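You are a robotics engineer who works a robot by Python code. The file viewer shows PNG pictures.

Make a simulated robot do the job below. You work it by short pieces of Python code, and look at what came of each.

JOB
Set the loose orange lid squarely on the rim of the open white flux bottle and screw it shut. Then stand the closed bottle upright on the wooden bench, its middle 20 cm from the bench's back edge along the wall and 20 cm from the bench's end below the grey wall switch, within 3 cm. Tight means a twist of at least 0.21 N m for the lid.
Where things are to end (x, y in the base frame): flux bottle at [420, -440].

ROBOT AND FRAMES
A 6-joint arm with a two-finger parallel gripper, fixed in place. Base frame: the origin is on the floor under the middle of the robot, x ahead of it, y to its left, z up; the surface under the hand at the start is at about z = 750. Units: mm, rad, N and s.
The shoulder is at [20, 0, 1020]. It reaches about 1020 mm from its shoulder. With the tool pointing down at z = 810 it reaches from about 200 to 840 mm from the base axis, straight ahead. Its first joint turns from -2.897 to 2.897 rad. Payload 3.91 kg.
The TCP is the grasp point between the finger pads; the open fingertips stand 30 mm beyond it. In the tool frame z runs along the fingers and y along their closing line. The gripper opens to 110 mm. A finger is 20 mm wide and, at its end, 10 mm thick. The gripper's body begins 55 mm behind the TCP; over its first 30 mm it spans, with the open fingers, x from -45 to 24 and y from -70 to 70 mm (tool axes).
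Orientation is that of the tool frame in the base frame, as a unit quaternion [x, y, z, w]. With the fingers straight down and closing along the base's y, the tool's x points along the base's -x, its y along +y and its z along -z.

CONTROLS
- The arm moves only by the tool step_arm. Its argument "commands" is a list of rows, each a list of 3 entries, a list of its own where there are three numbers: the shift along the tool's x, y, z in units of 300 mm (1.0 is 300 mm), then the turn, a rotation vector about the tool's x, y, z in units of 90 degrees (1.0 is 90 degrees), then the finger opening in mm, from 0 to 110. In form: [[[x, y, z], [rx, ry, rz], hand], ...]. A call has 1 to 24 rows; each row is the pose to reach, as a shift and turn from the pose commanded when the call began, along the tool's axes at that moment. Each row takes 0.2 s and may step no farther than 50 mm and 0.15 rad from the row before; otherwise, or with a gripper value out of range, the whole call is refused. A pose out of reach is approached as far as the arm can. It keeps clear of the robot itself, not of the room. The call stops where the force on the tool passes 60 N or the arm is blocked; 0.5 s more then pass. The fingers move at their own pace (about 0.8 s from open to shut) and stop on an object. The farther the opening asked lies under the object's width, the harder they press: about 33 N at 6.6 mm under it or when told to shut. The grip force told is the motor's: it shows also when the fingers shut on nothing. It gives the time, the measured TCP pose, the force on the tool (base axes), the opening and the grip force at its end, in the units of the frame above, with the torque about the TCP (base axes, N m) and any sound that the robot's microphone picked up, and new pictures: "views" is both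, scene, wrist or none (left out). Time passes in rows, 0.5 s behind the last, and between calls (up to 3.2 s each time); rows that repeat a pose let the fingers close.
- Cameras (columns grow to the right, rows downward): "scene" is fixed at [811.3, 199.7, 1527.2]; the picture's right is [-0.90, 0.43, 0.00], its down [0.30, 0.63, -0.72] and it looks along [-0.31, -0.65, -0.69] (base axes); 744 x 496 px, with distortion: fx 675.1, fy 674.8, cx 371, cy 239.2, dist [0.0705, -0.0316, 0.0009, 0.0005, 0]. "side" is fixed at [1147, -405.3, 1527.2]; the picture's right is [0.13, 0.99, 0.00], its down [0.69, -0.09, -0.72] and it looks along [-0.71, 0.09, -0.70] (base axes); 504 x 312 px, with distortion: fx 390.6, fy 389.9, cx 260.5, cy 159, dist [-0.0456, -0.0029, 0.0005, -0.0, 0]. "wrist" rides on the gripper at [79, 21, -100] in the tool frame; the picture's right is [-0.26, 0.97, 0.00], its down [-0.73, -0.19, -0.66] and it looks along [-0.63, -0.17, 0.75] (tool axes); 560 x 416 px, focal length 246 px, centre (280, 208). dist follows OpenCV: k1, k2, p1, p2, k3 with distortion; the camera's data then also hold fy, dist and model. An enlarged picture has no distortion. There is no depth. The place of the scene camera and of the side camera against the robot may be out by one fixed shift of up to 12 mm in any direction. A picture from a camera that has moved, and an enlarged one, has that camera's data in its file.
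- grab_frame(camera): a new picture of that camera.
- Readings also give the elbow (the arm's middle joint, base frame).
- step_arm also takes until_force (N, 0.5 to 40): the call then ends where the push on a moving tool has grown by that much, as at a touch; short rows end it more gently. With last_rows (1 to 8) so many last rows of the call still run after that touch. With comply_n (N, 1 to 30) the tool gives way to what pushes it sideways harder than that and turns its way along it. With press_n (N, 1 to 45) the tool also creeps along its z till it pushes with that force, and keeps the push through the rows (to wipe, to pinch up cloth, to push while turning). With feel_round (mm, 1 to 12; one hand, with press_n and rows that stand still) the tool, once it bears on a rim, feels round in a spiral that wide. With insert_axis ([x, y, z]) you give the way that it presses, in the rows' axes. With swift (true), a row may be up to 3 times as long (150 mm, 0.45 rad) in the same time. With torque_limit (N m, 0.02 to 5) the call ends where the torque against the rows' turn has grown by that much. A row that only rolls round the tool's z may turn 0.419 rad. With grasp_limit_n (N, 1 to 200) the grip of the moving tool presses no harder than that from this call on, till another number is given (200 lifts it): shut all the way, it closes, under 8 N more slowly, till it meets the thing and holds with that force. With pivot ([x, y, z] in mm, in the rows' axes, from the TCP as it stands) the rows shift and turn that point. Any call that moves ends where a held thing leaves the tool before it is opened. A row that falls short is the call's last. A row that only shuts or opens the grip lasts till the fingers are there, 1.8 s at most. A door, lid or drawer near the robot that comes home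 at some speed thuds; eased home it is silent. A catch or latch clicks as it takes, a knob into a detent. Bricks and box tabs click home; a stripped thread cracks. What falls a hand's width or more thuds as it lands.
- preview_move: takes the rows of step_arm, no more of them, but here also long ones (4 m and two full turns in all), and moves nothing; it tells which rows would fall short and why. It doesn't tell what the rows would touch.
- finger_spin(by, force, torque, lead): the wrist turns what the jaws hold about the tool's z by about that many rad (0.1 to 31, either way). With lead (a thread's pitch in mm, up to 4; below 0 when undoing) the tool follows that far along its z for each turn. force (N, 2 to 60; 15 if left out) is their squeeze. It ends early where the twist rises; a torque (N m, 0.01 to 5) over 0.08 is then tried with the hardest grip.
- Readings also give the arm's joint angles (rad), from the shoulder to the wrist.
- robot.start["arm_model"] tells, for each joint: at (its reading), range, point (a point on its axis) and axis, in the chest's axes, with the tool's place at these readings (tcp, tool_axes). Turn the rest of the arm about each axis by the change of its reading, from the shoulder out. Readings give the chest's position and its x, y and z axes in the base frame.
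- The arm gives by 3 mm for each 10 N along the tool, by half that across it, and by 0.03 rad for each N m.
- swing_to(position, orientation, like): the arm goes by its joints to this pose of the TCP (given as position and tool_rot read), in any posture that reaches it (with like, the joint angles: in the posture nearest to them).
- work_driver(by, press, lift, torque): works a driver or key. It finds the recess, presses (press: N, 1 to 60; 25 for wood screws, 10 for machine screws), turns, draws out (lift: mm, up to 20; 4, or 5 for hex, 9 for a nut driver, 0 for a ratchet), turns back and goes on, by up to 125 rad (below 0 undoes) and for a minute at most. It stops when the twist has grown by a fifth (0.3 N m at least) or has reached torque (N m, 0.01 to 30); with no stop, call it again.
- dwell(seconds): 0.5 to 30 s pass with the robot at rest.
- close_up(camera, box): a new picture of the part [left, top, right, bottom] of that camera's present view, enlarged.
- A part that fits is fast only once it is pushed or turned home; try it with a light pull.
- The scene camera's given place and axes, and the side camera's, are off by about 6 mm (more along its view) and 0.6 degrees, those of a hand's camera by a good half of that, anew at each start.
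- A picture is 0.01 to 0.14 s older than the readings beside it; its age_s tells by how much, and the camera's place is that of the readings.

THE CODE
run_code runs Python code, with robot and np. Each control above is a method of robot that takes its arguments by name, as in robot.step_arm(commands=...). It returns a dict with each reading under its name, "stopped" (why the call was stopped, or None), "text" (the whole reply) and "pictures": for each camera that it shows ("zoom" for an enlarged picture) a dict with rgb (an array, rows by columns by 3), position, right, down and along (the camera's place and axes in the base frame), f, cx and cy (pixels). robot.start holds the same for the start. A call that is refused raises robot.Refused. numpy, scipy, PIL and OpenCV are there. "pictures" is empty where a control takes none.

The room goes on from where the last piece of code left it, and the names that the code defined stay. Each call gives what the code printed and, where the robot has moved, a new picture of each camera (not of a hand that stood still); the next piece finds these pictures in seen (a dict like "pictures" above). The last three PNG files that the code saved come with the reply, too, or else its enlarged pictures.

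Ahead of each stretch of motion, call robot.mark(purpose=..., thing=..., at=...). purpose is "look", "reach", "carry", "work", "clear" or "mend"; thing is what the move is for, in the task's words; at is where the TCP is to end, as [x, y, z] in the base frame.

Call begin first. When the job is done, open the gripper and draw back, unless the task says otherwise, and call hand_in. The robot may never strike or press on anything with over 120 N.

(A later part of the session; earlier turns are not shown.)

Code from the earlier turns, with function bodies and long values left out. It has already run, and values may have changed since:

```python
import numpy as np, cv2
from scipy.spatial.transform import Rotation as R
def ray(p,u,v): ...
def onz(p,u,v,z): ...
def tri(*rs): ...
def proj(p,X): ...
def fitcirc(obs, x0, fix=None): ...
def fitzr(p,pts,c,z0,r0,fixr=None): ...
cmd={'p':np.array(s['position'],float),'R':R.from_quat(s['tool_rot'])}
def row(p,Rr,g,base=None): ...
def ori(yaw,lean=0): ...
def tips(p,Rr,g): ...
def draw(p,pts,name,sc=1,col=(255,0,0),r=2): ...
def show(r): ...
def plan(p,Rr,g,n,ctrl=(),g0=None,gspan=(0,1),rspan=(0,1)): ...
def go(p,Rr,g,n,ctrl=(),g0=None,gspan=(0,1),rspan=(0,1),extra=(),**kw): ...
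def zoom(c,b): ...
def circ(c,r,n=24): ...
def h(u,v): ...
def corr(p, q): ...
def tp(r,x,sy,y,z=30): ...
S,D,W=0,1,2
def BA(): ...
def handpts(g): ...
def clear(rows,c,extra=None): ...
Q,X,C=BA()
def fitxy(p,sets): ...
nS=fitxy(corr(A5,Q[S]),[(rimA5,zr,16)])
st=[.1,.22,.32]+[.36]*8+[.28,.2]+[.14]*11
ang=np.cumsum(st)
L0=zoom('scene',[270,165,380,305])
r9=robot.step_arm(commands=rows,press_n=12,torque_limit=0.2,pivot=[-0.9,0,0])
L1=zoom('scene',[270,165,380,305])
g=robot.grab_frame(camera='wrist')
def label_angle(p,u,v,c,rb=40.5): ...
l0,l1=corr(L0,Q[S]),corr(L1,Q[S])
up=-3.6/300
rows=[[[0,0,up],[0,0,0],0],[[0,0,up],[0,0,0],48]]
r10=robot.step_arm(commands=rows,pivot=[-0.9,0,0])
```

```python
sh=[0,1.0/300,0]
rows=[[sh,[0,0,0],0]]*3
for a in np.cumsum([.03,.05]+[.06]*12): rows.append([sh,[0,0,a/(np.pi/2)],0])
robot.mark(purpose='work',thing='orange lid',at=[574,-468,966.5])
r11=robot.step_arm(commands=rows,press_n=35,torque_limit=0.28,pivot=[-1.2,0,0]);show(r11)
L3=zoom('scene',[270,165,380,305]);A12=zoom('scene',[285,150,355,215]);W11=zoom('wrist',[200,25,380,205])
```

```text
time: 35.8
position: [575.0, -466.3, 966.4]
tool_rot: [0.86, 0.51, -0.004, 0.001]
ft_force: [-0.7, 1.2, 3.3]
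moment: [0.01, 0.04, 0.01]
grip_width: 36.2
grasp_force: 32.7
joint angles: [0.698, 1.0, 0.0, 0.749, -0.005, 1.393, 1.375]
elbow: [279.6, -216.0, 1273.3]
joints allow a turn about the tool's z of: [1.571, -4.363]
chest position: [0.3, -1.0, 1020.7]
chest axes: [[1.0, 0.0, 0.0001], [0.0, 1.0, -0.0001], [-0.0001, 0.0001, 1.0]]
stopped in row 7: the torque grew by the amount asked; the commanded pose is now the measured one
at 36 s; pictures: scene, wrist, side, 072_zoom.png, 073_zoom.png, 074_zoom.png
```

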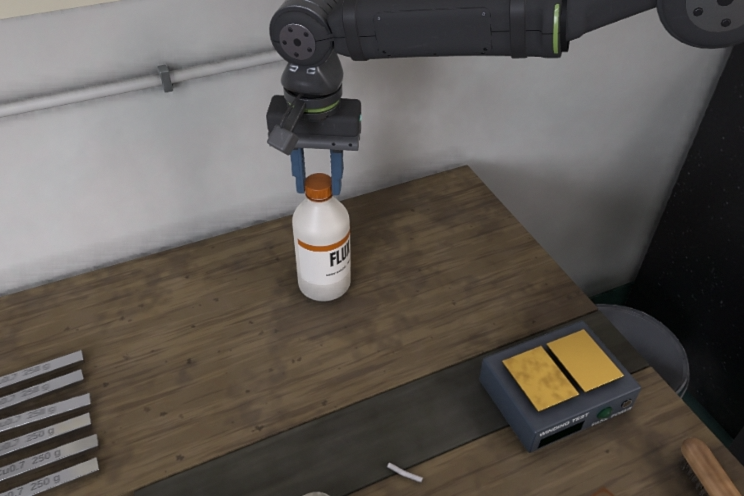

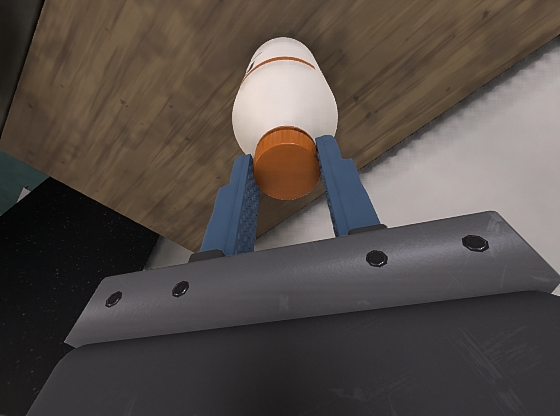

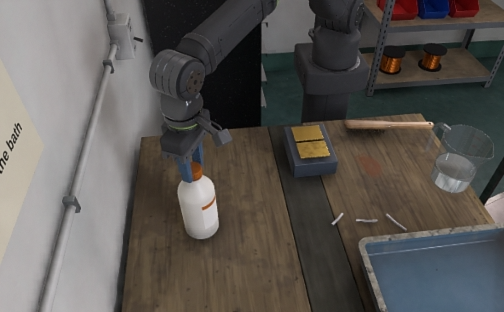

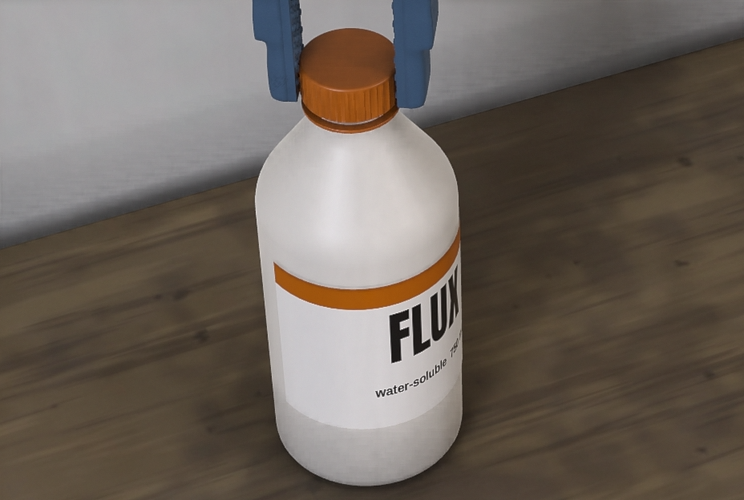

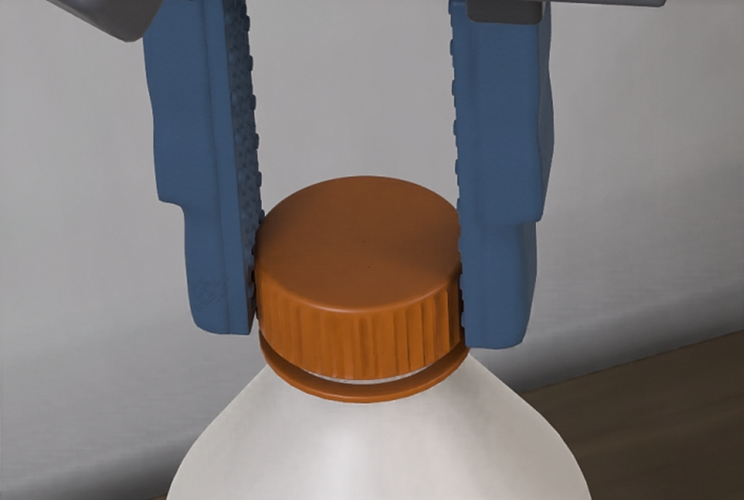

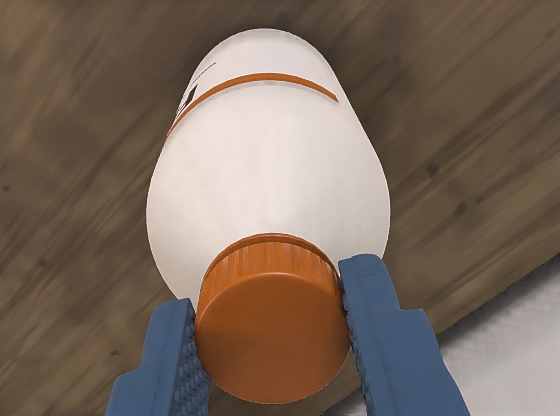

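```python
rows=[[[0,0,0],[0,0,0],0]]*3
for a in np.cumsum([.02,.02,.02,.015,.005]): rows.append([[0,0,0],[0,0,a/(np.pi/2)],0])
robot.mark(purpose='work',thing='orange lid',at=[574.5,-467,966.3])
r12=robot.step_arm(commands=rows,press_n=38,torque_limit=0.42,pivot=[-1.2,0,0]);show(r12)
L4=zoom('scene',[270,165,380,305]);A13=zoom('scene',[285,150,355,215]);W12=zoom('wrist',[200,25,380,205])
```

```text
time: 38.5
position: [575.5, -466.3, 966.3]
tool_rot: [0.877, 0.48, -0.003, 0.004]
ft_force: [-2.9, 1.9, 35.5]
moment: [0.16, 0.08, 0.26]
grip_width: 36.2
grasp_force: 32.9
joint angles: [0.696, 1.002, 0.0, 0.747, -0.007, 1.389, 1.445]
elbow: [279.2, -216.1, 1271.4]
joints allow a turn about the tool's z of: [1.571, -4.363]
chest position: [-0.7, 1.2, 1020.5]
chest axes: [[1.0, 0.0, 0.0008], [0.0, 1.0, -0.0007], [-0.0008, 0.0007, 1.0]]
at 39 s; pictures: scene, wrist, side, 077_zoom.png, 078_zoom.png, 079_zoom.png
```

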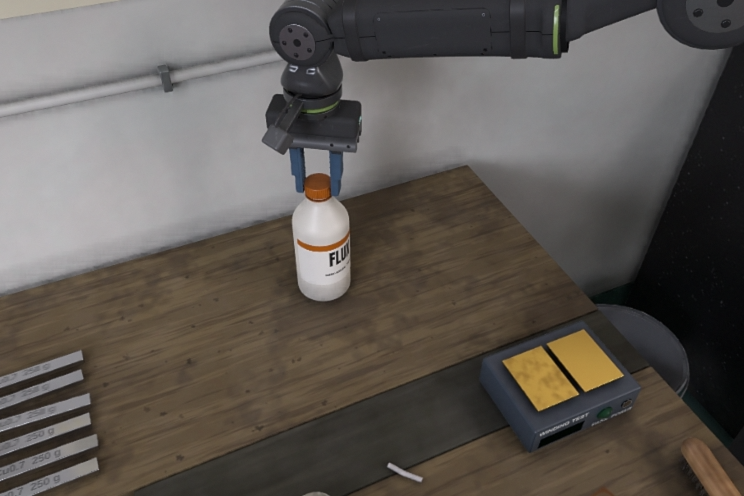

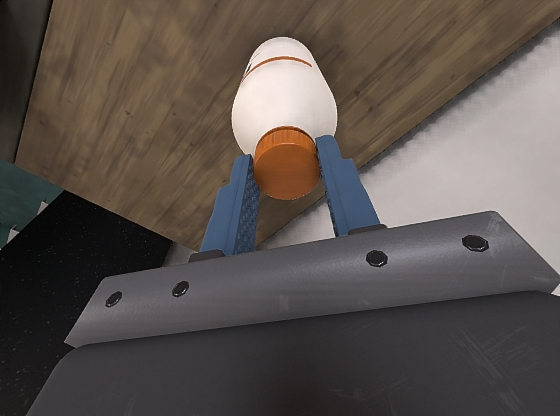

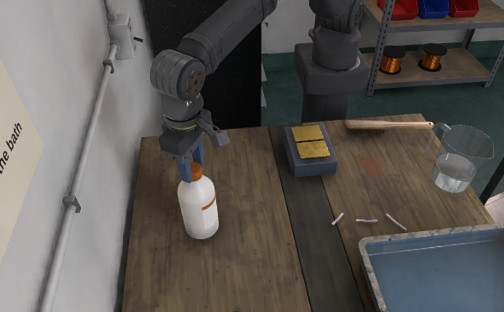

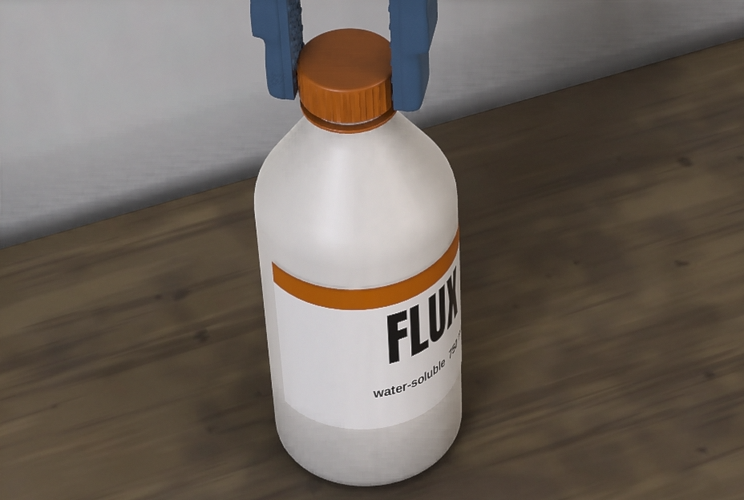

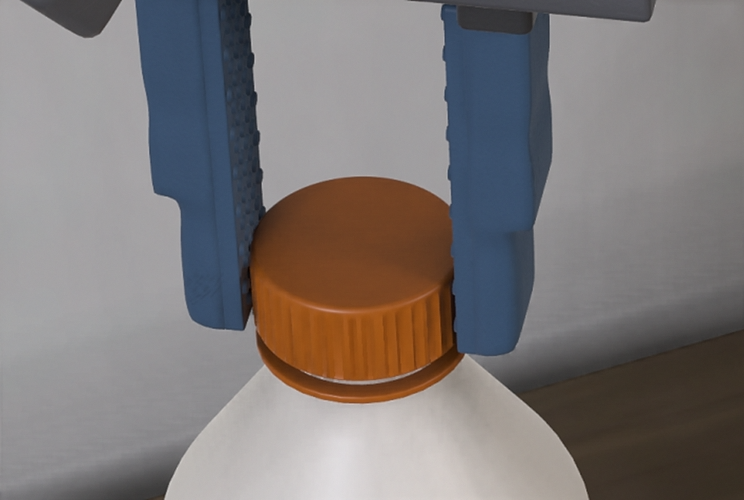

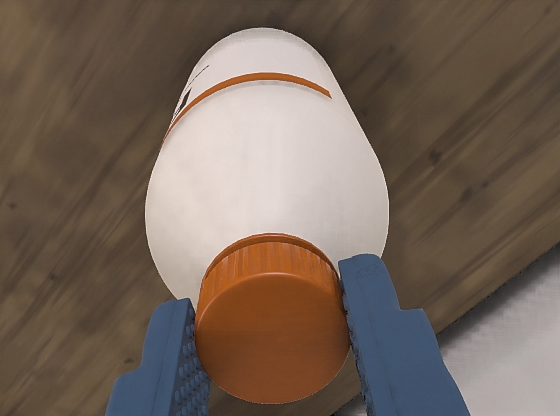

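```python
Rn=R.from_quat(r12['tool_rot']);sh=Rn.inv().apply([-1.0,0.5,0])/300;sh[2]=0;sh=sh.tolist()
rows=[[sh,[0,0,a/(np.pi/2)],0] for a in np.cumsum([.02,.03,.04,.04]+[.05]*10)]
robot.mark(purpose='work',thing='orange lid',at=[574.5,-466,966])
r13=robot.step_arm(commands=rows,press_n=38,torque_limit=0.18,pivot=[-1.2,0,0]);show(r13)
L5=zoom('scene',[270,165,380,305]);A14=zoom('scene',[285,150,355,215]);W13=zoom('wrist',[200,25,380,205])
```

```text
time: 43.3
position: [576.7, -468.5, 966.6]
tool_rot: [0.982, 0.187, -0.002, 0.005]
ft_force: [-2.5, 1.1, 38.7]
moment: [0.16, 0.11, 0.39]
grip_width: 36.3
grasp_force: 32.7
joint angles: [0.698, 1.002, 0.0, 0.747, -0.009, 1.389, 2.068]
elbow: [279.2, -216.1, 1271.4]
joints allow a turn about the tool's z of: [0.873, -5.061]
chest position: [-0.6, 1.1, 1020.5]
chest axes: [[1.0, 0.0, 0.0007], [0.0, 1.0, -0.0006], [-0.0007, 0.0006, 1.0]]
at 43 s; pictures: scene, wrist, side, 082_zoom.png, 083_zoom.png, 084_zoom.png
```

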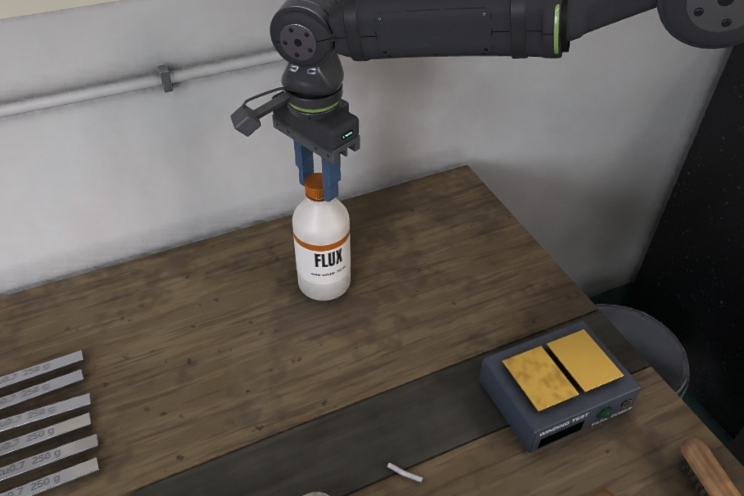

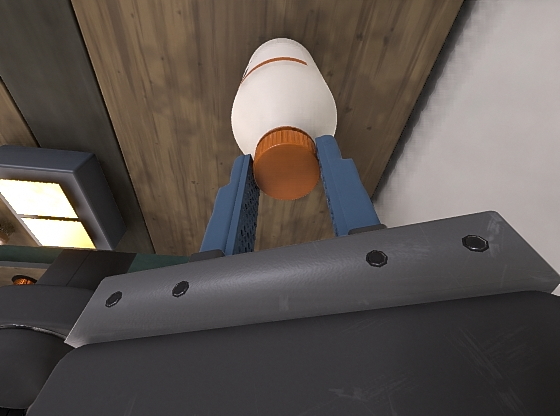

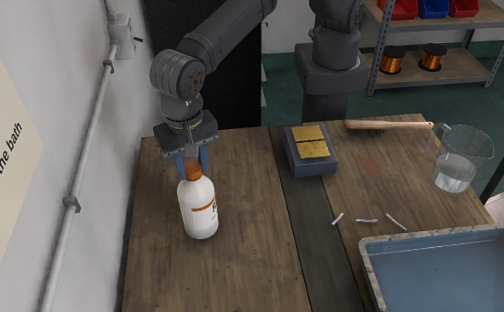

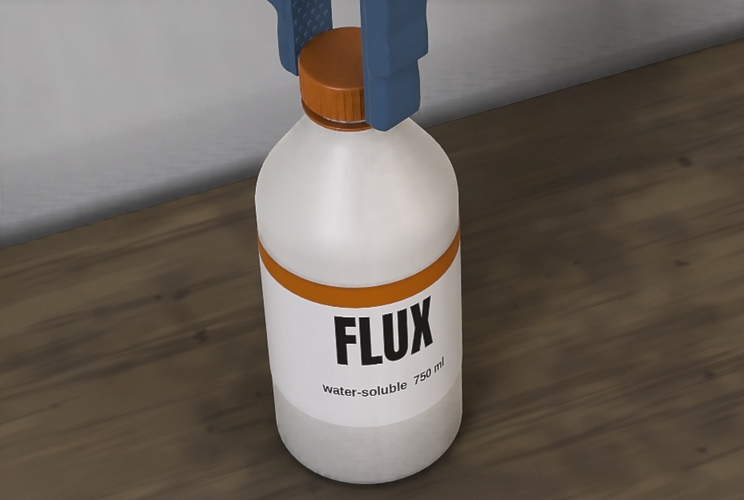

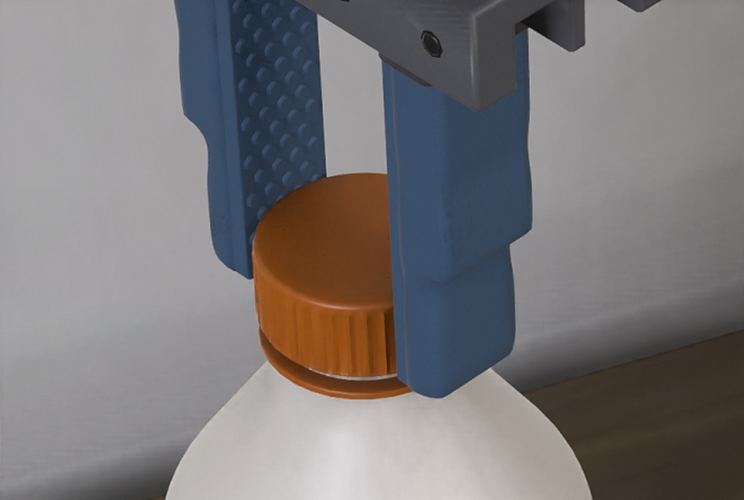

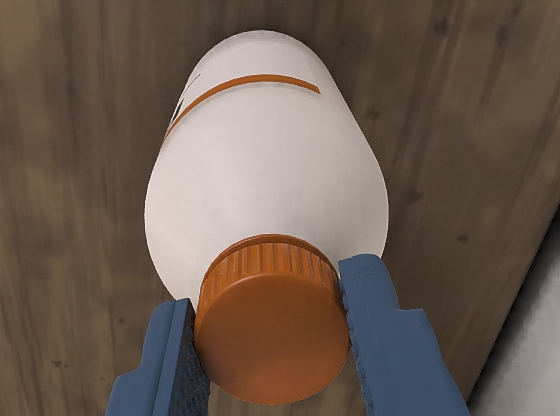

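```python
print('bench corner',X[-1])
Rn=R.from_quat(r13['tool_rot'])
yaw=np.degrees(np.arctan2(*(-Rn.apply([1,0,0]))[[1,0]]));print(yaw)
cmd['p']=np.array([575.8,-467.8,966.6-13.0]);cmd['R']=ori(yaw,0);cmd['g']=0
Rf=ori(yaw,0)
off=Rf.apply([-1.8,0,0])
end=np.array([420-off[0],-440-off[1],967+7.0])
ctrl=[cmd['p']+[0,0,70],end+[0,0,28]]
rows,path=plan(end,Rf,0,15,ctrl);print(path[:6])
pv=robot.preview_move(commands=rows)['text'];print(pv)
assert 'every row' in pv
robot.mark(purpose='carry',thing='flux bottle',at=[end[0],end[1],967])
r14=go(end,Rf,0,15,ctrl=ctrl)
A15=zoom('scene',[365,130,495,280]);B15=zoom('side',[165,110,245,200]);W14=zoom('wrist',[200,25,380,205])
```

```text
bench corner [ 220.28 -640.22  744.48]
-158.43827550580193
[[ 575.75 -467.79  955.66]
 [ 575.05 -467.66  961.72]
 [ 571.94 -467.09  971.04]
 [ 564.18 -465.65  981.56]
 [ 551.23 -463.26  990.5 ]
 [ 534.55 -460.18  996.56]]
every row is in reach
time: 46.5
position: [419.2, -436.2, 967.6]
tool_rot: [0.984, 0.181, -0.004, 0.002]
ft_force: [0.1, 0.8, -4.7]
moment: [0.03, 0.0, 0.02]
grip_width: 36.3
grasp_force: 32.8
joint angles: [0.826, 0.681, 0.0, 1.316, -0.01, 1.145, 1.958]
elbow: [186.8, -173.7, 1366.5]
joints allow a turn about the tool's z of: [1.047, -4.887]
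chest position: [-0.4, -0.2, 1019.5]
chest axes: [[1.0, 0.0, 0.0], [0.0, 1.0, 0.0001], [0.0, -0.0001, 1.0]]
at 47 s; pictures: scene, wrist, side, 088_zoom.png, 089_zoom.png, 090_zoom.png
```

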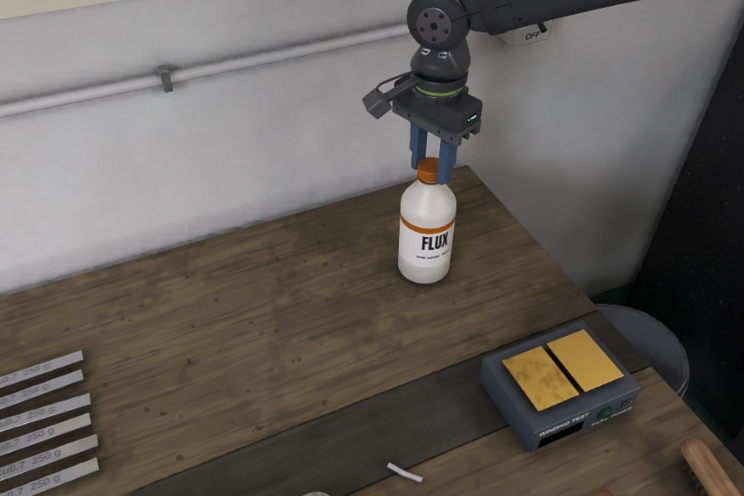

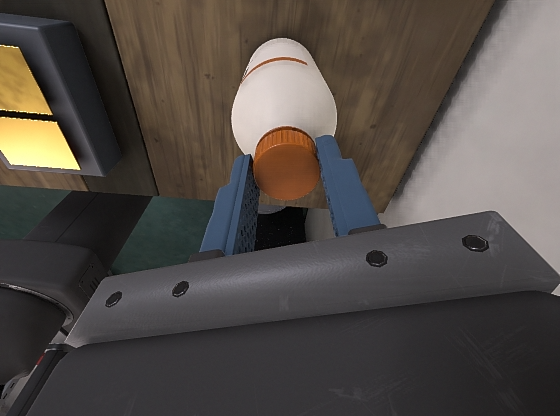

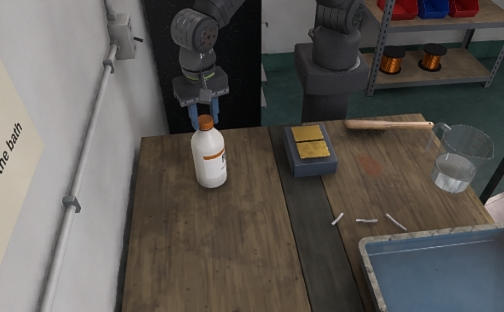

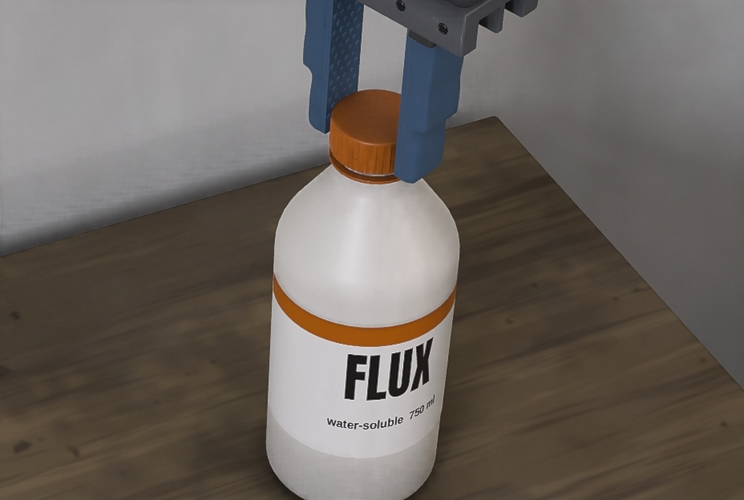

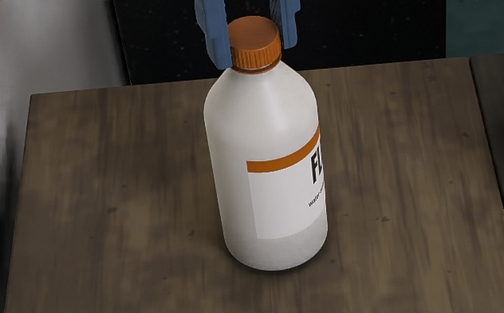

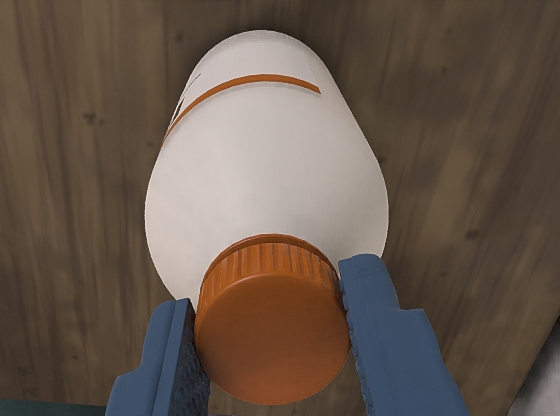

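```python
dn=end-[0,0,2.8]
robot.mark(purpose='carry',thing='flux bottle',at=[419,-437,966.5])
r15=go(dn,Rf,0,2)
assert -2.5<r15['ft_force'][2]<8
away=dn+[0,45,115]
rows=[row(dn,Rf,70)]
rr,_=plan(away,Rf,70,8,ctrl=[dn+[0,0,60],dn+[0,0,95]],g0=70);rows+=rr
print(clear(rows,[420,-440]))
robot.mark(purpose='clear',thing='flux bottle',at=[419,-392,1081.5])
r16=robot.step_arm(commands=rows);show(r16)
A16=zoom('scene',[365,140,495,295]);B16=zoom('side',[165,105,245,200]);A17=zoom('scene',[400,145,460,200])
```

```text
time: 47.1
position: [421.3, -435.3, 967.4]
tool_rot: [0.984, 0.181, -0.004, 0.003]
ft_force: [-0.8, 0.1, -2.0]
moment: [0.02, 0.01, 0.02]
grip_width: 36.3
grasp_force: 32.7
joint angles: [0.824, 0.681, 0.0, 1.319, -0.01, 1.143, 1.96]
elbow: [186.8, -173.7, 1366.5]
joints allow a turn about the tool's z of: [1.047, -4.887]
chest position: [-0.4, -0.1, 1019.5]
chest axes: [[1.0, 0.0, 0.0], [0.0, 1.0, 0.0], [0.0, 0.0, 1.0]]
[ 18.5   19.05  24.    40.63  63.36  85.21 100.53 108.04 110.2 ]
time: 49.7
position: [421.9, -389.6, 1079.7]
tool_rot: [0.984, 0.181, -0.004, 0.003]
ft_force: [0.0, 0.7, -0.3]
moment: [-0.03, 0.0, -0.03]
grip_width: 70.3
grasp_force: 0.0
joint angles: [0.768, 0.504, 0.0, 1.292, -0.01, 1.347, 2.014]
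elbow: [145.8, -124.4, 1400.6]
joints allow a turn about the tool's z of: [0.873, -4.887]
chest position: [-0.4, -0.1, 1019.5]
chest axes: [[1.0, 0.0, 0.0], [0.0, 1.0, 0.0], [0.0, 0.0, 1.0]]
at 50 s; pictures: scene, wrist, side, 094_zoom.png, 095_zoom.png, 096_zoom.png
```

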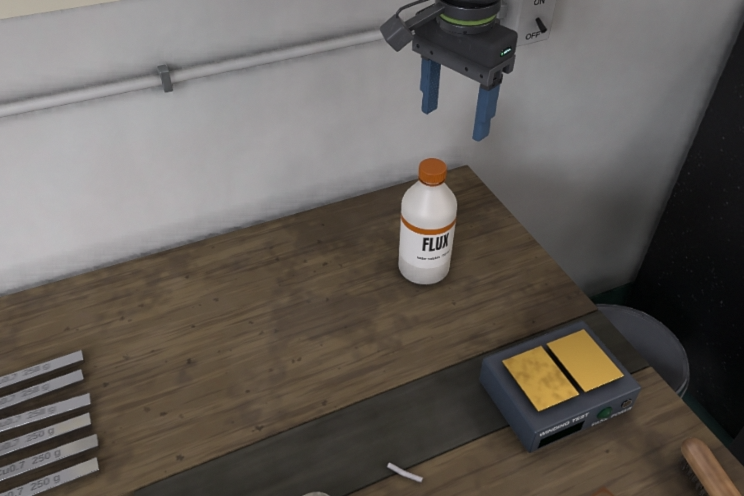

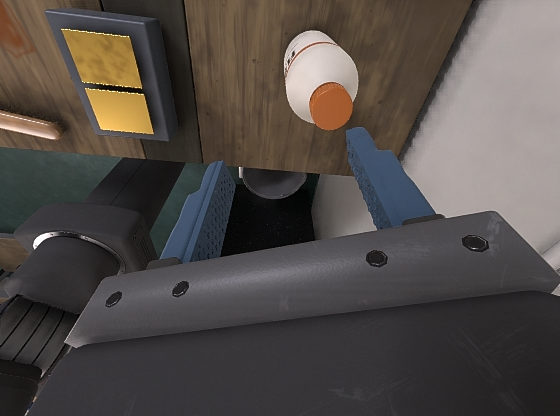

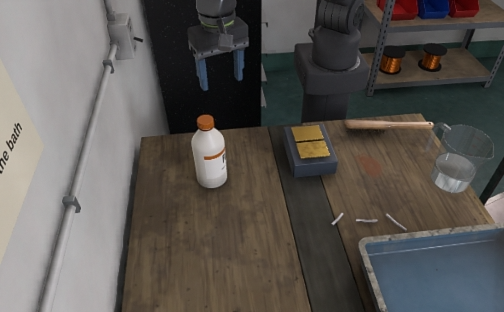

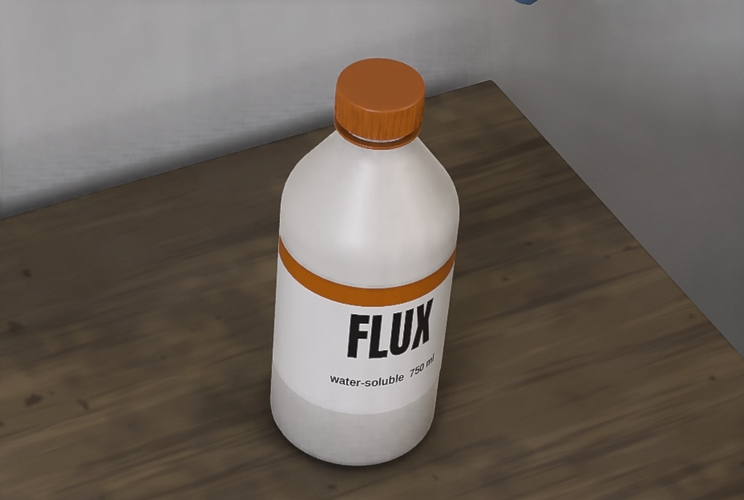

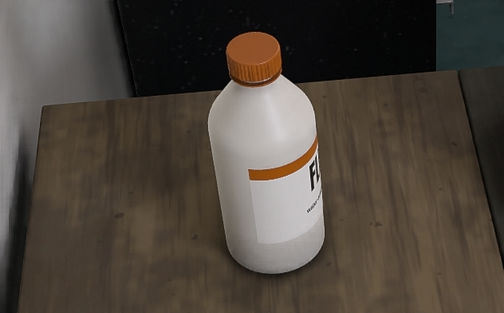

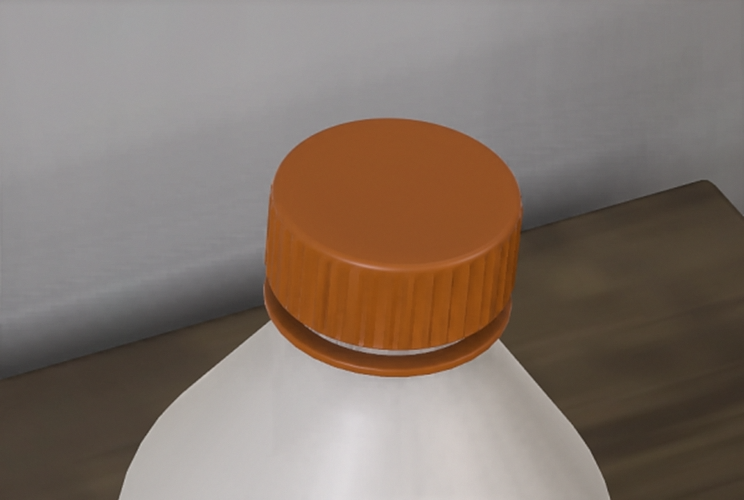

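```python
top,e=tri(ray(corr(A17,Q[S]),396,194),ray(corr(B16,Q[D]),253,48),ray(corr(seen['wrist'],Q[W]),332,108))
cn=onz(corr(A16,Q[S]),492,79,750);cn2=onz(corr(B16,Q[D]),42,105,750)
print('lid top',top,np.array(e));print('bench corner',cn,cn2,'distances',top[:2]-(cn[:2]+cn2[:2])/2)
```

```text
lid top [ 421.2  -433.9   950.22] [0.53 1.1  1.13]
bench corner [ 223.81 -634.31  750.  ] [ 223.52 -638.91  750.  ] distances [197.54 202.71]
at 50 s; pictures: none, as the robot has not moved
```

Request:
hand_in()

```text
Handed in.
```

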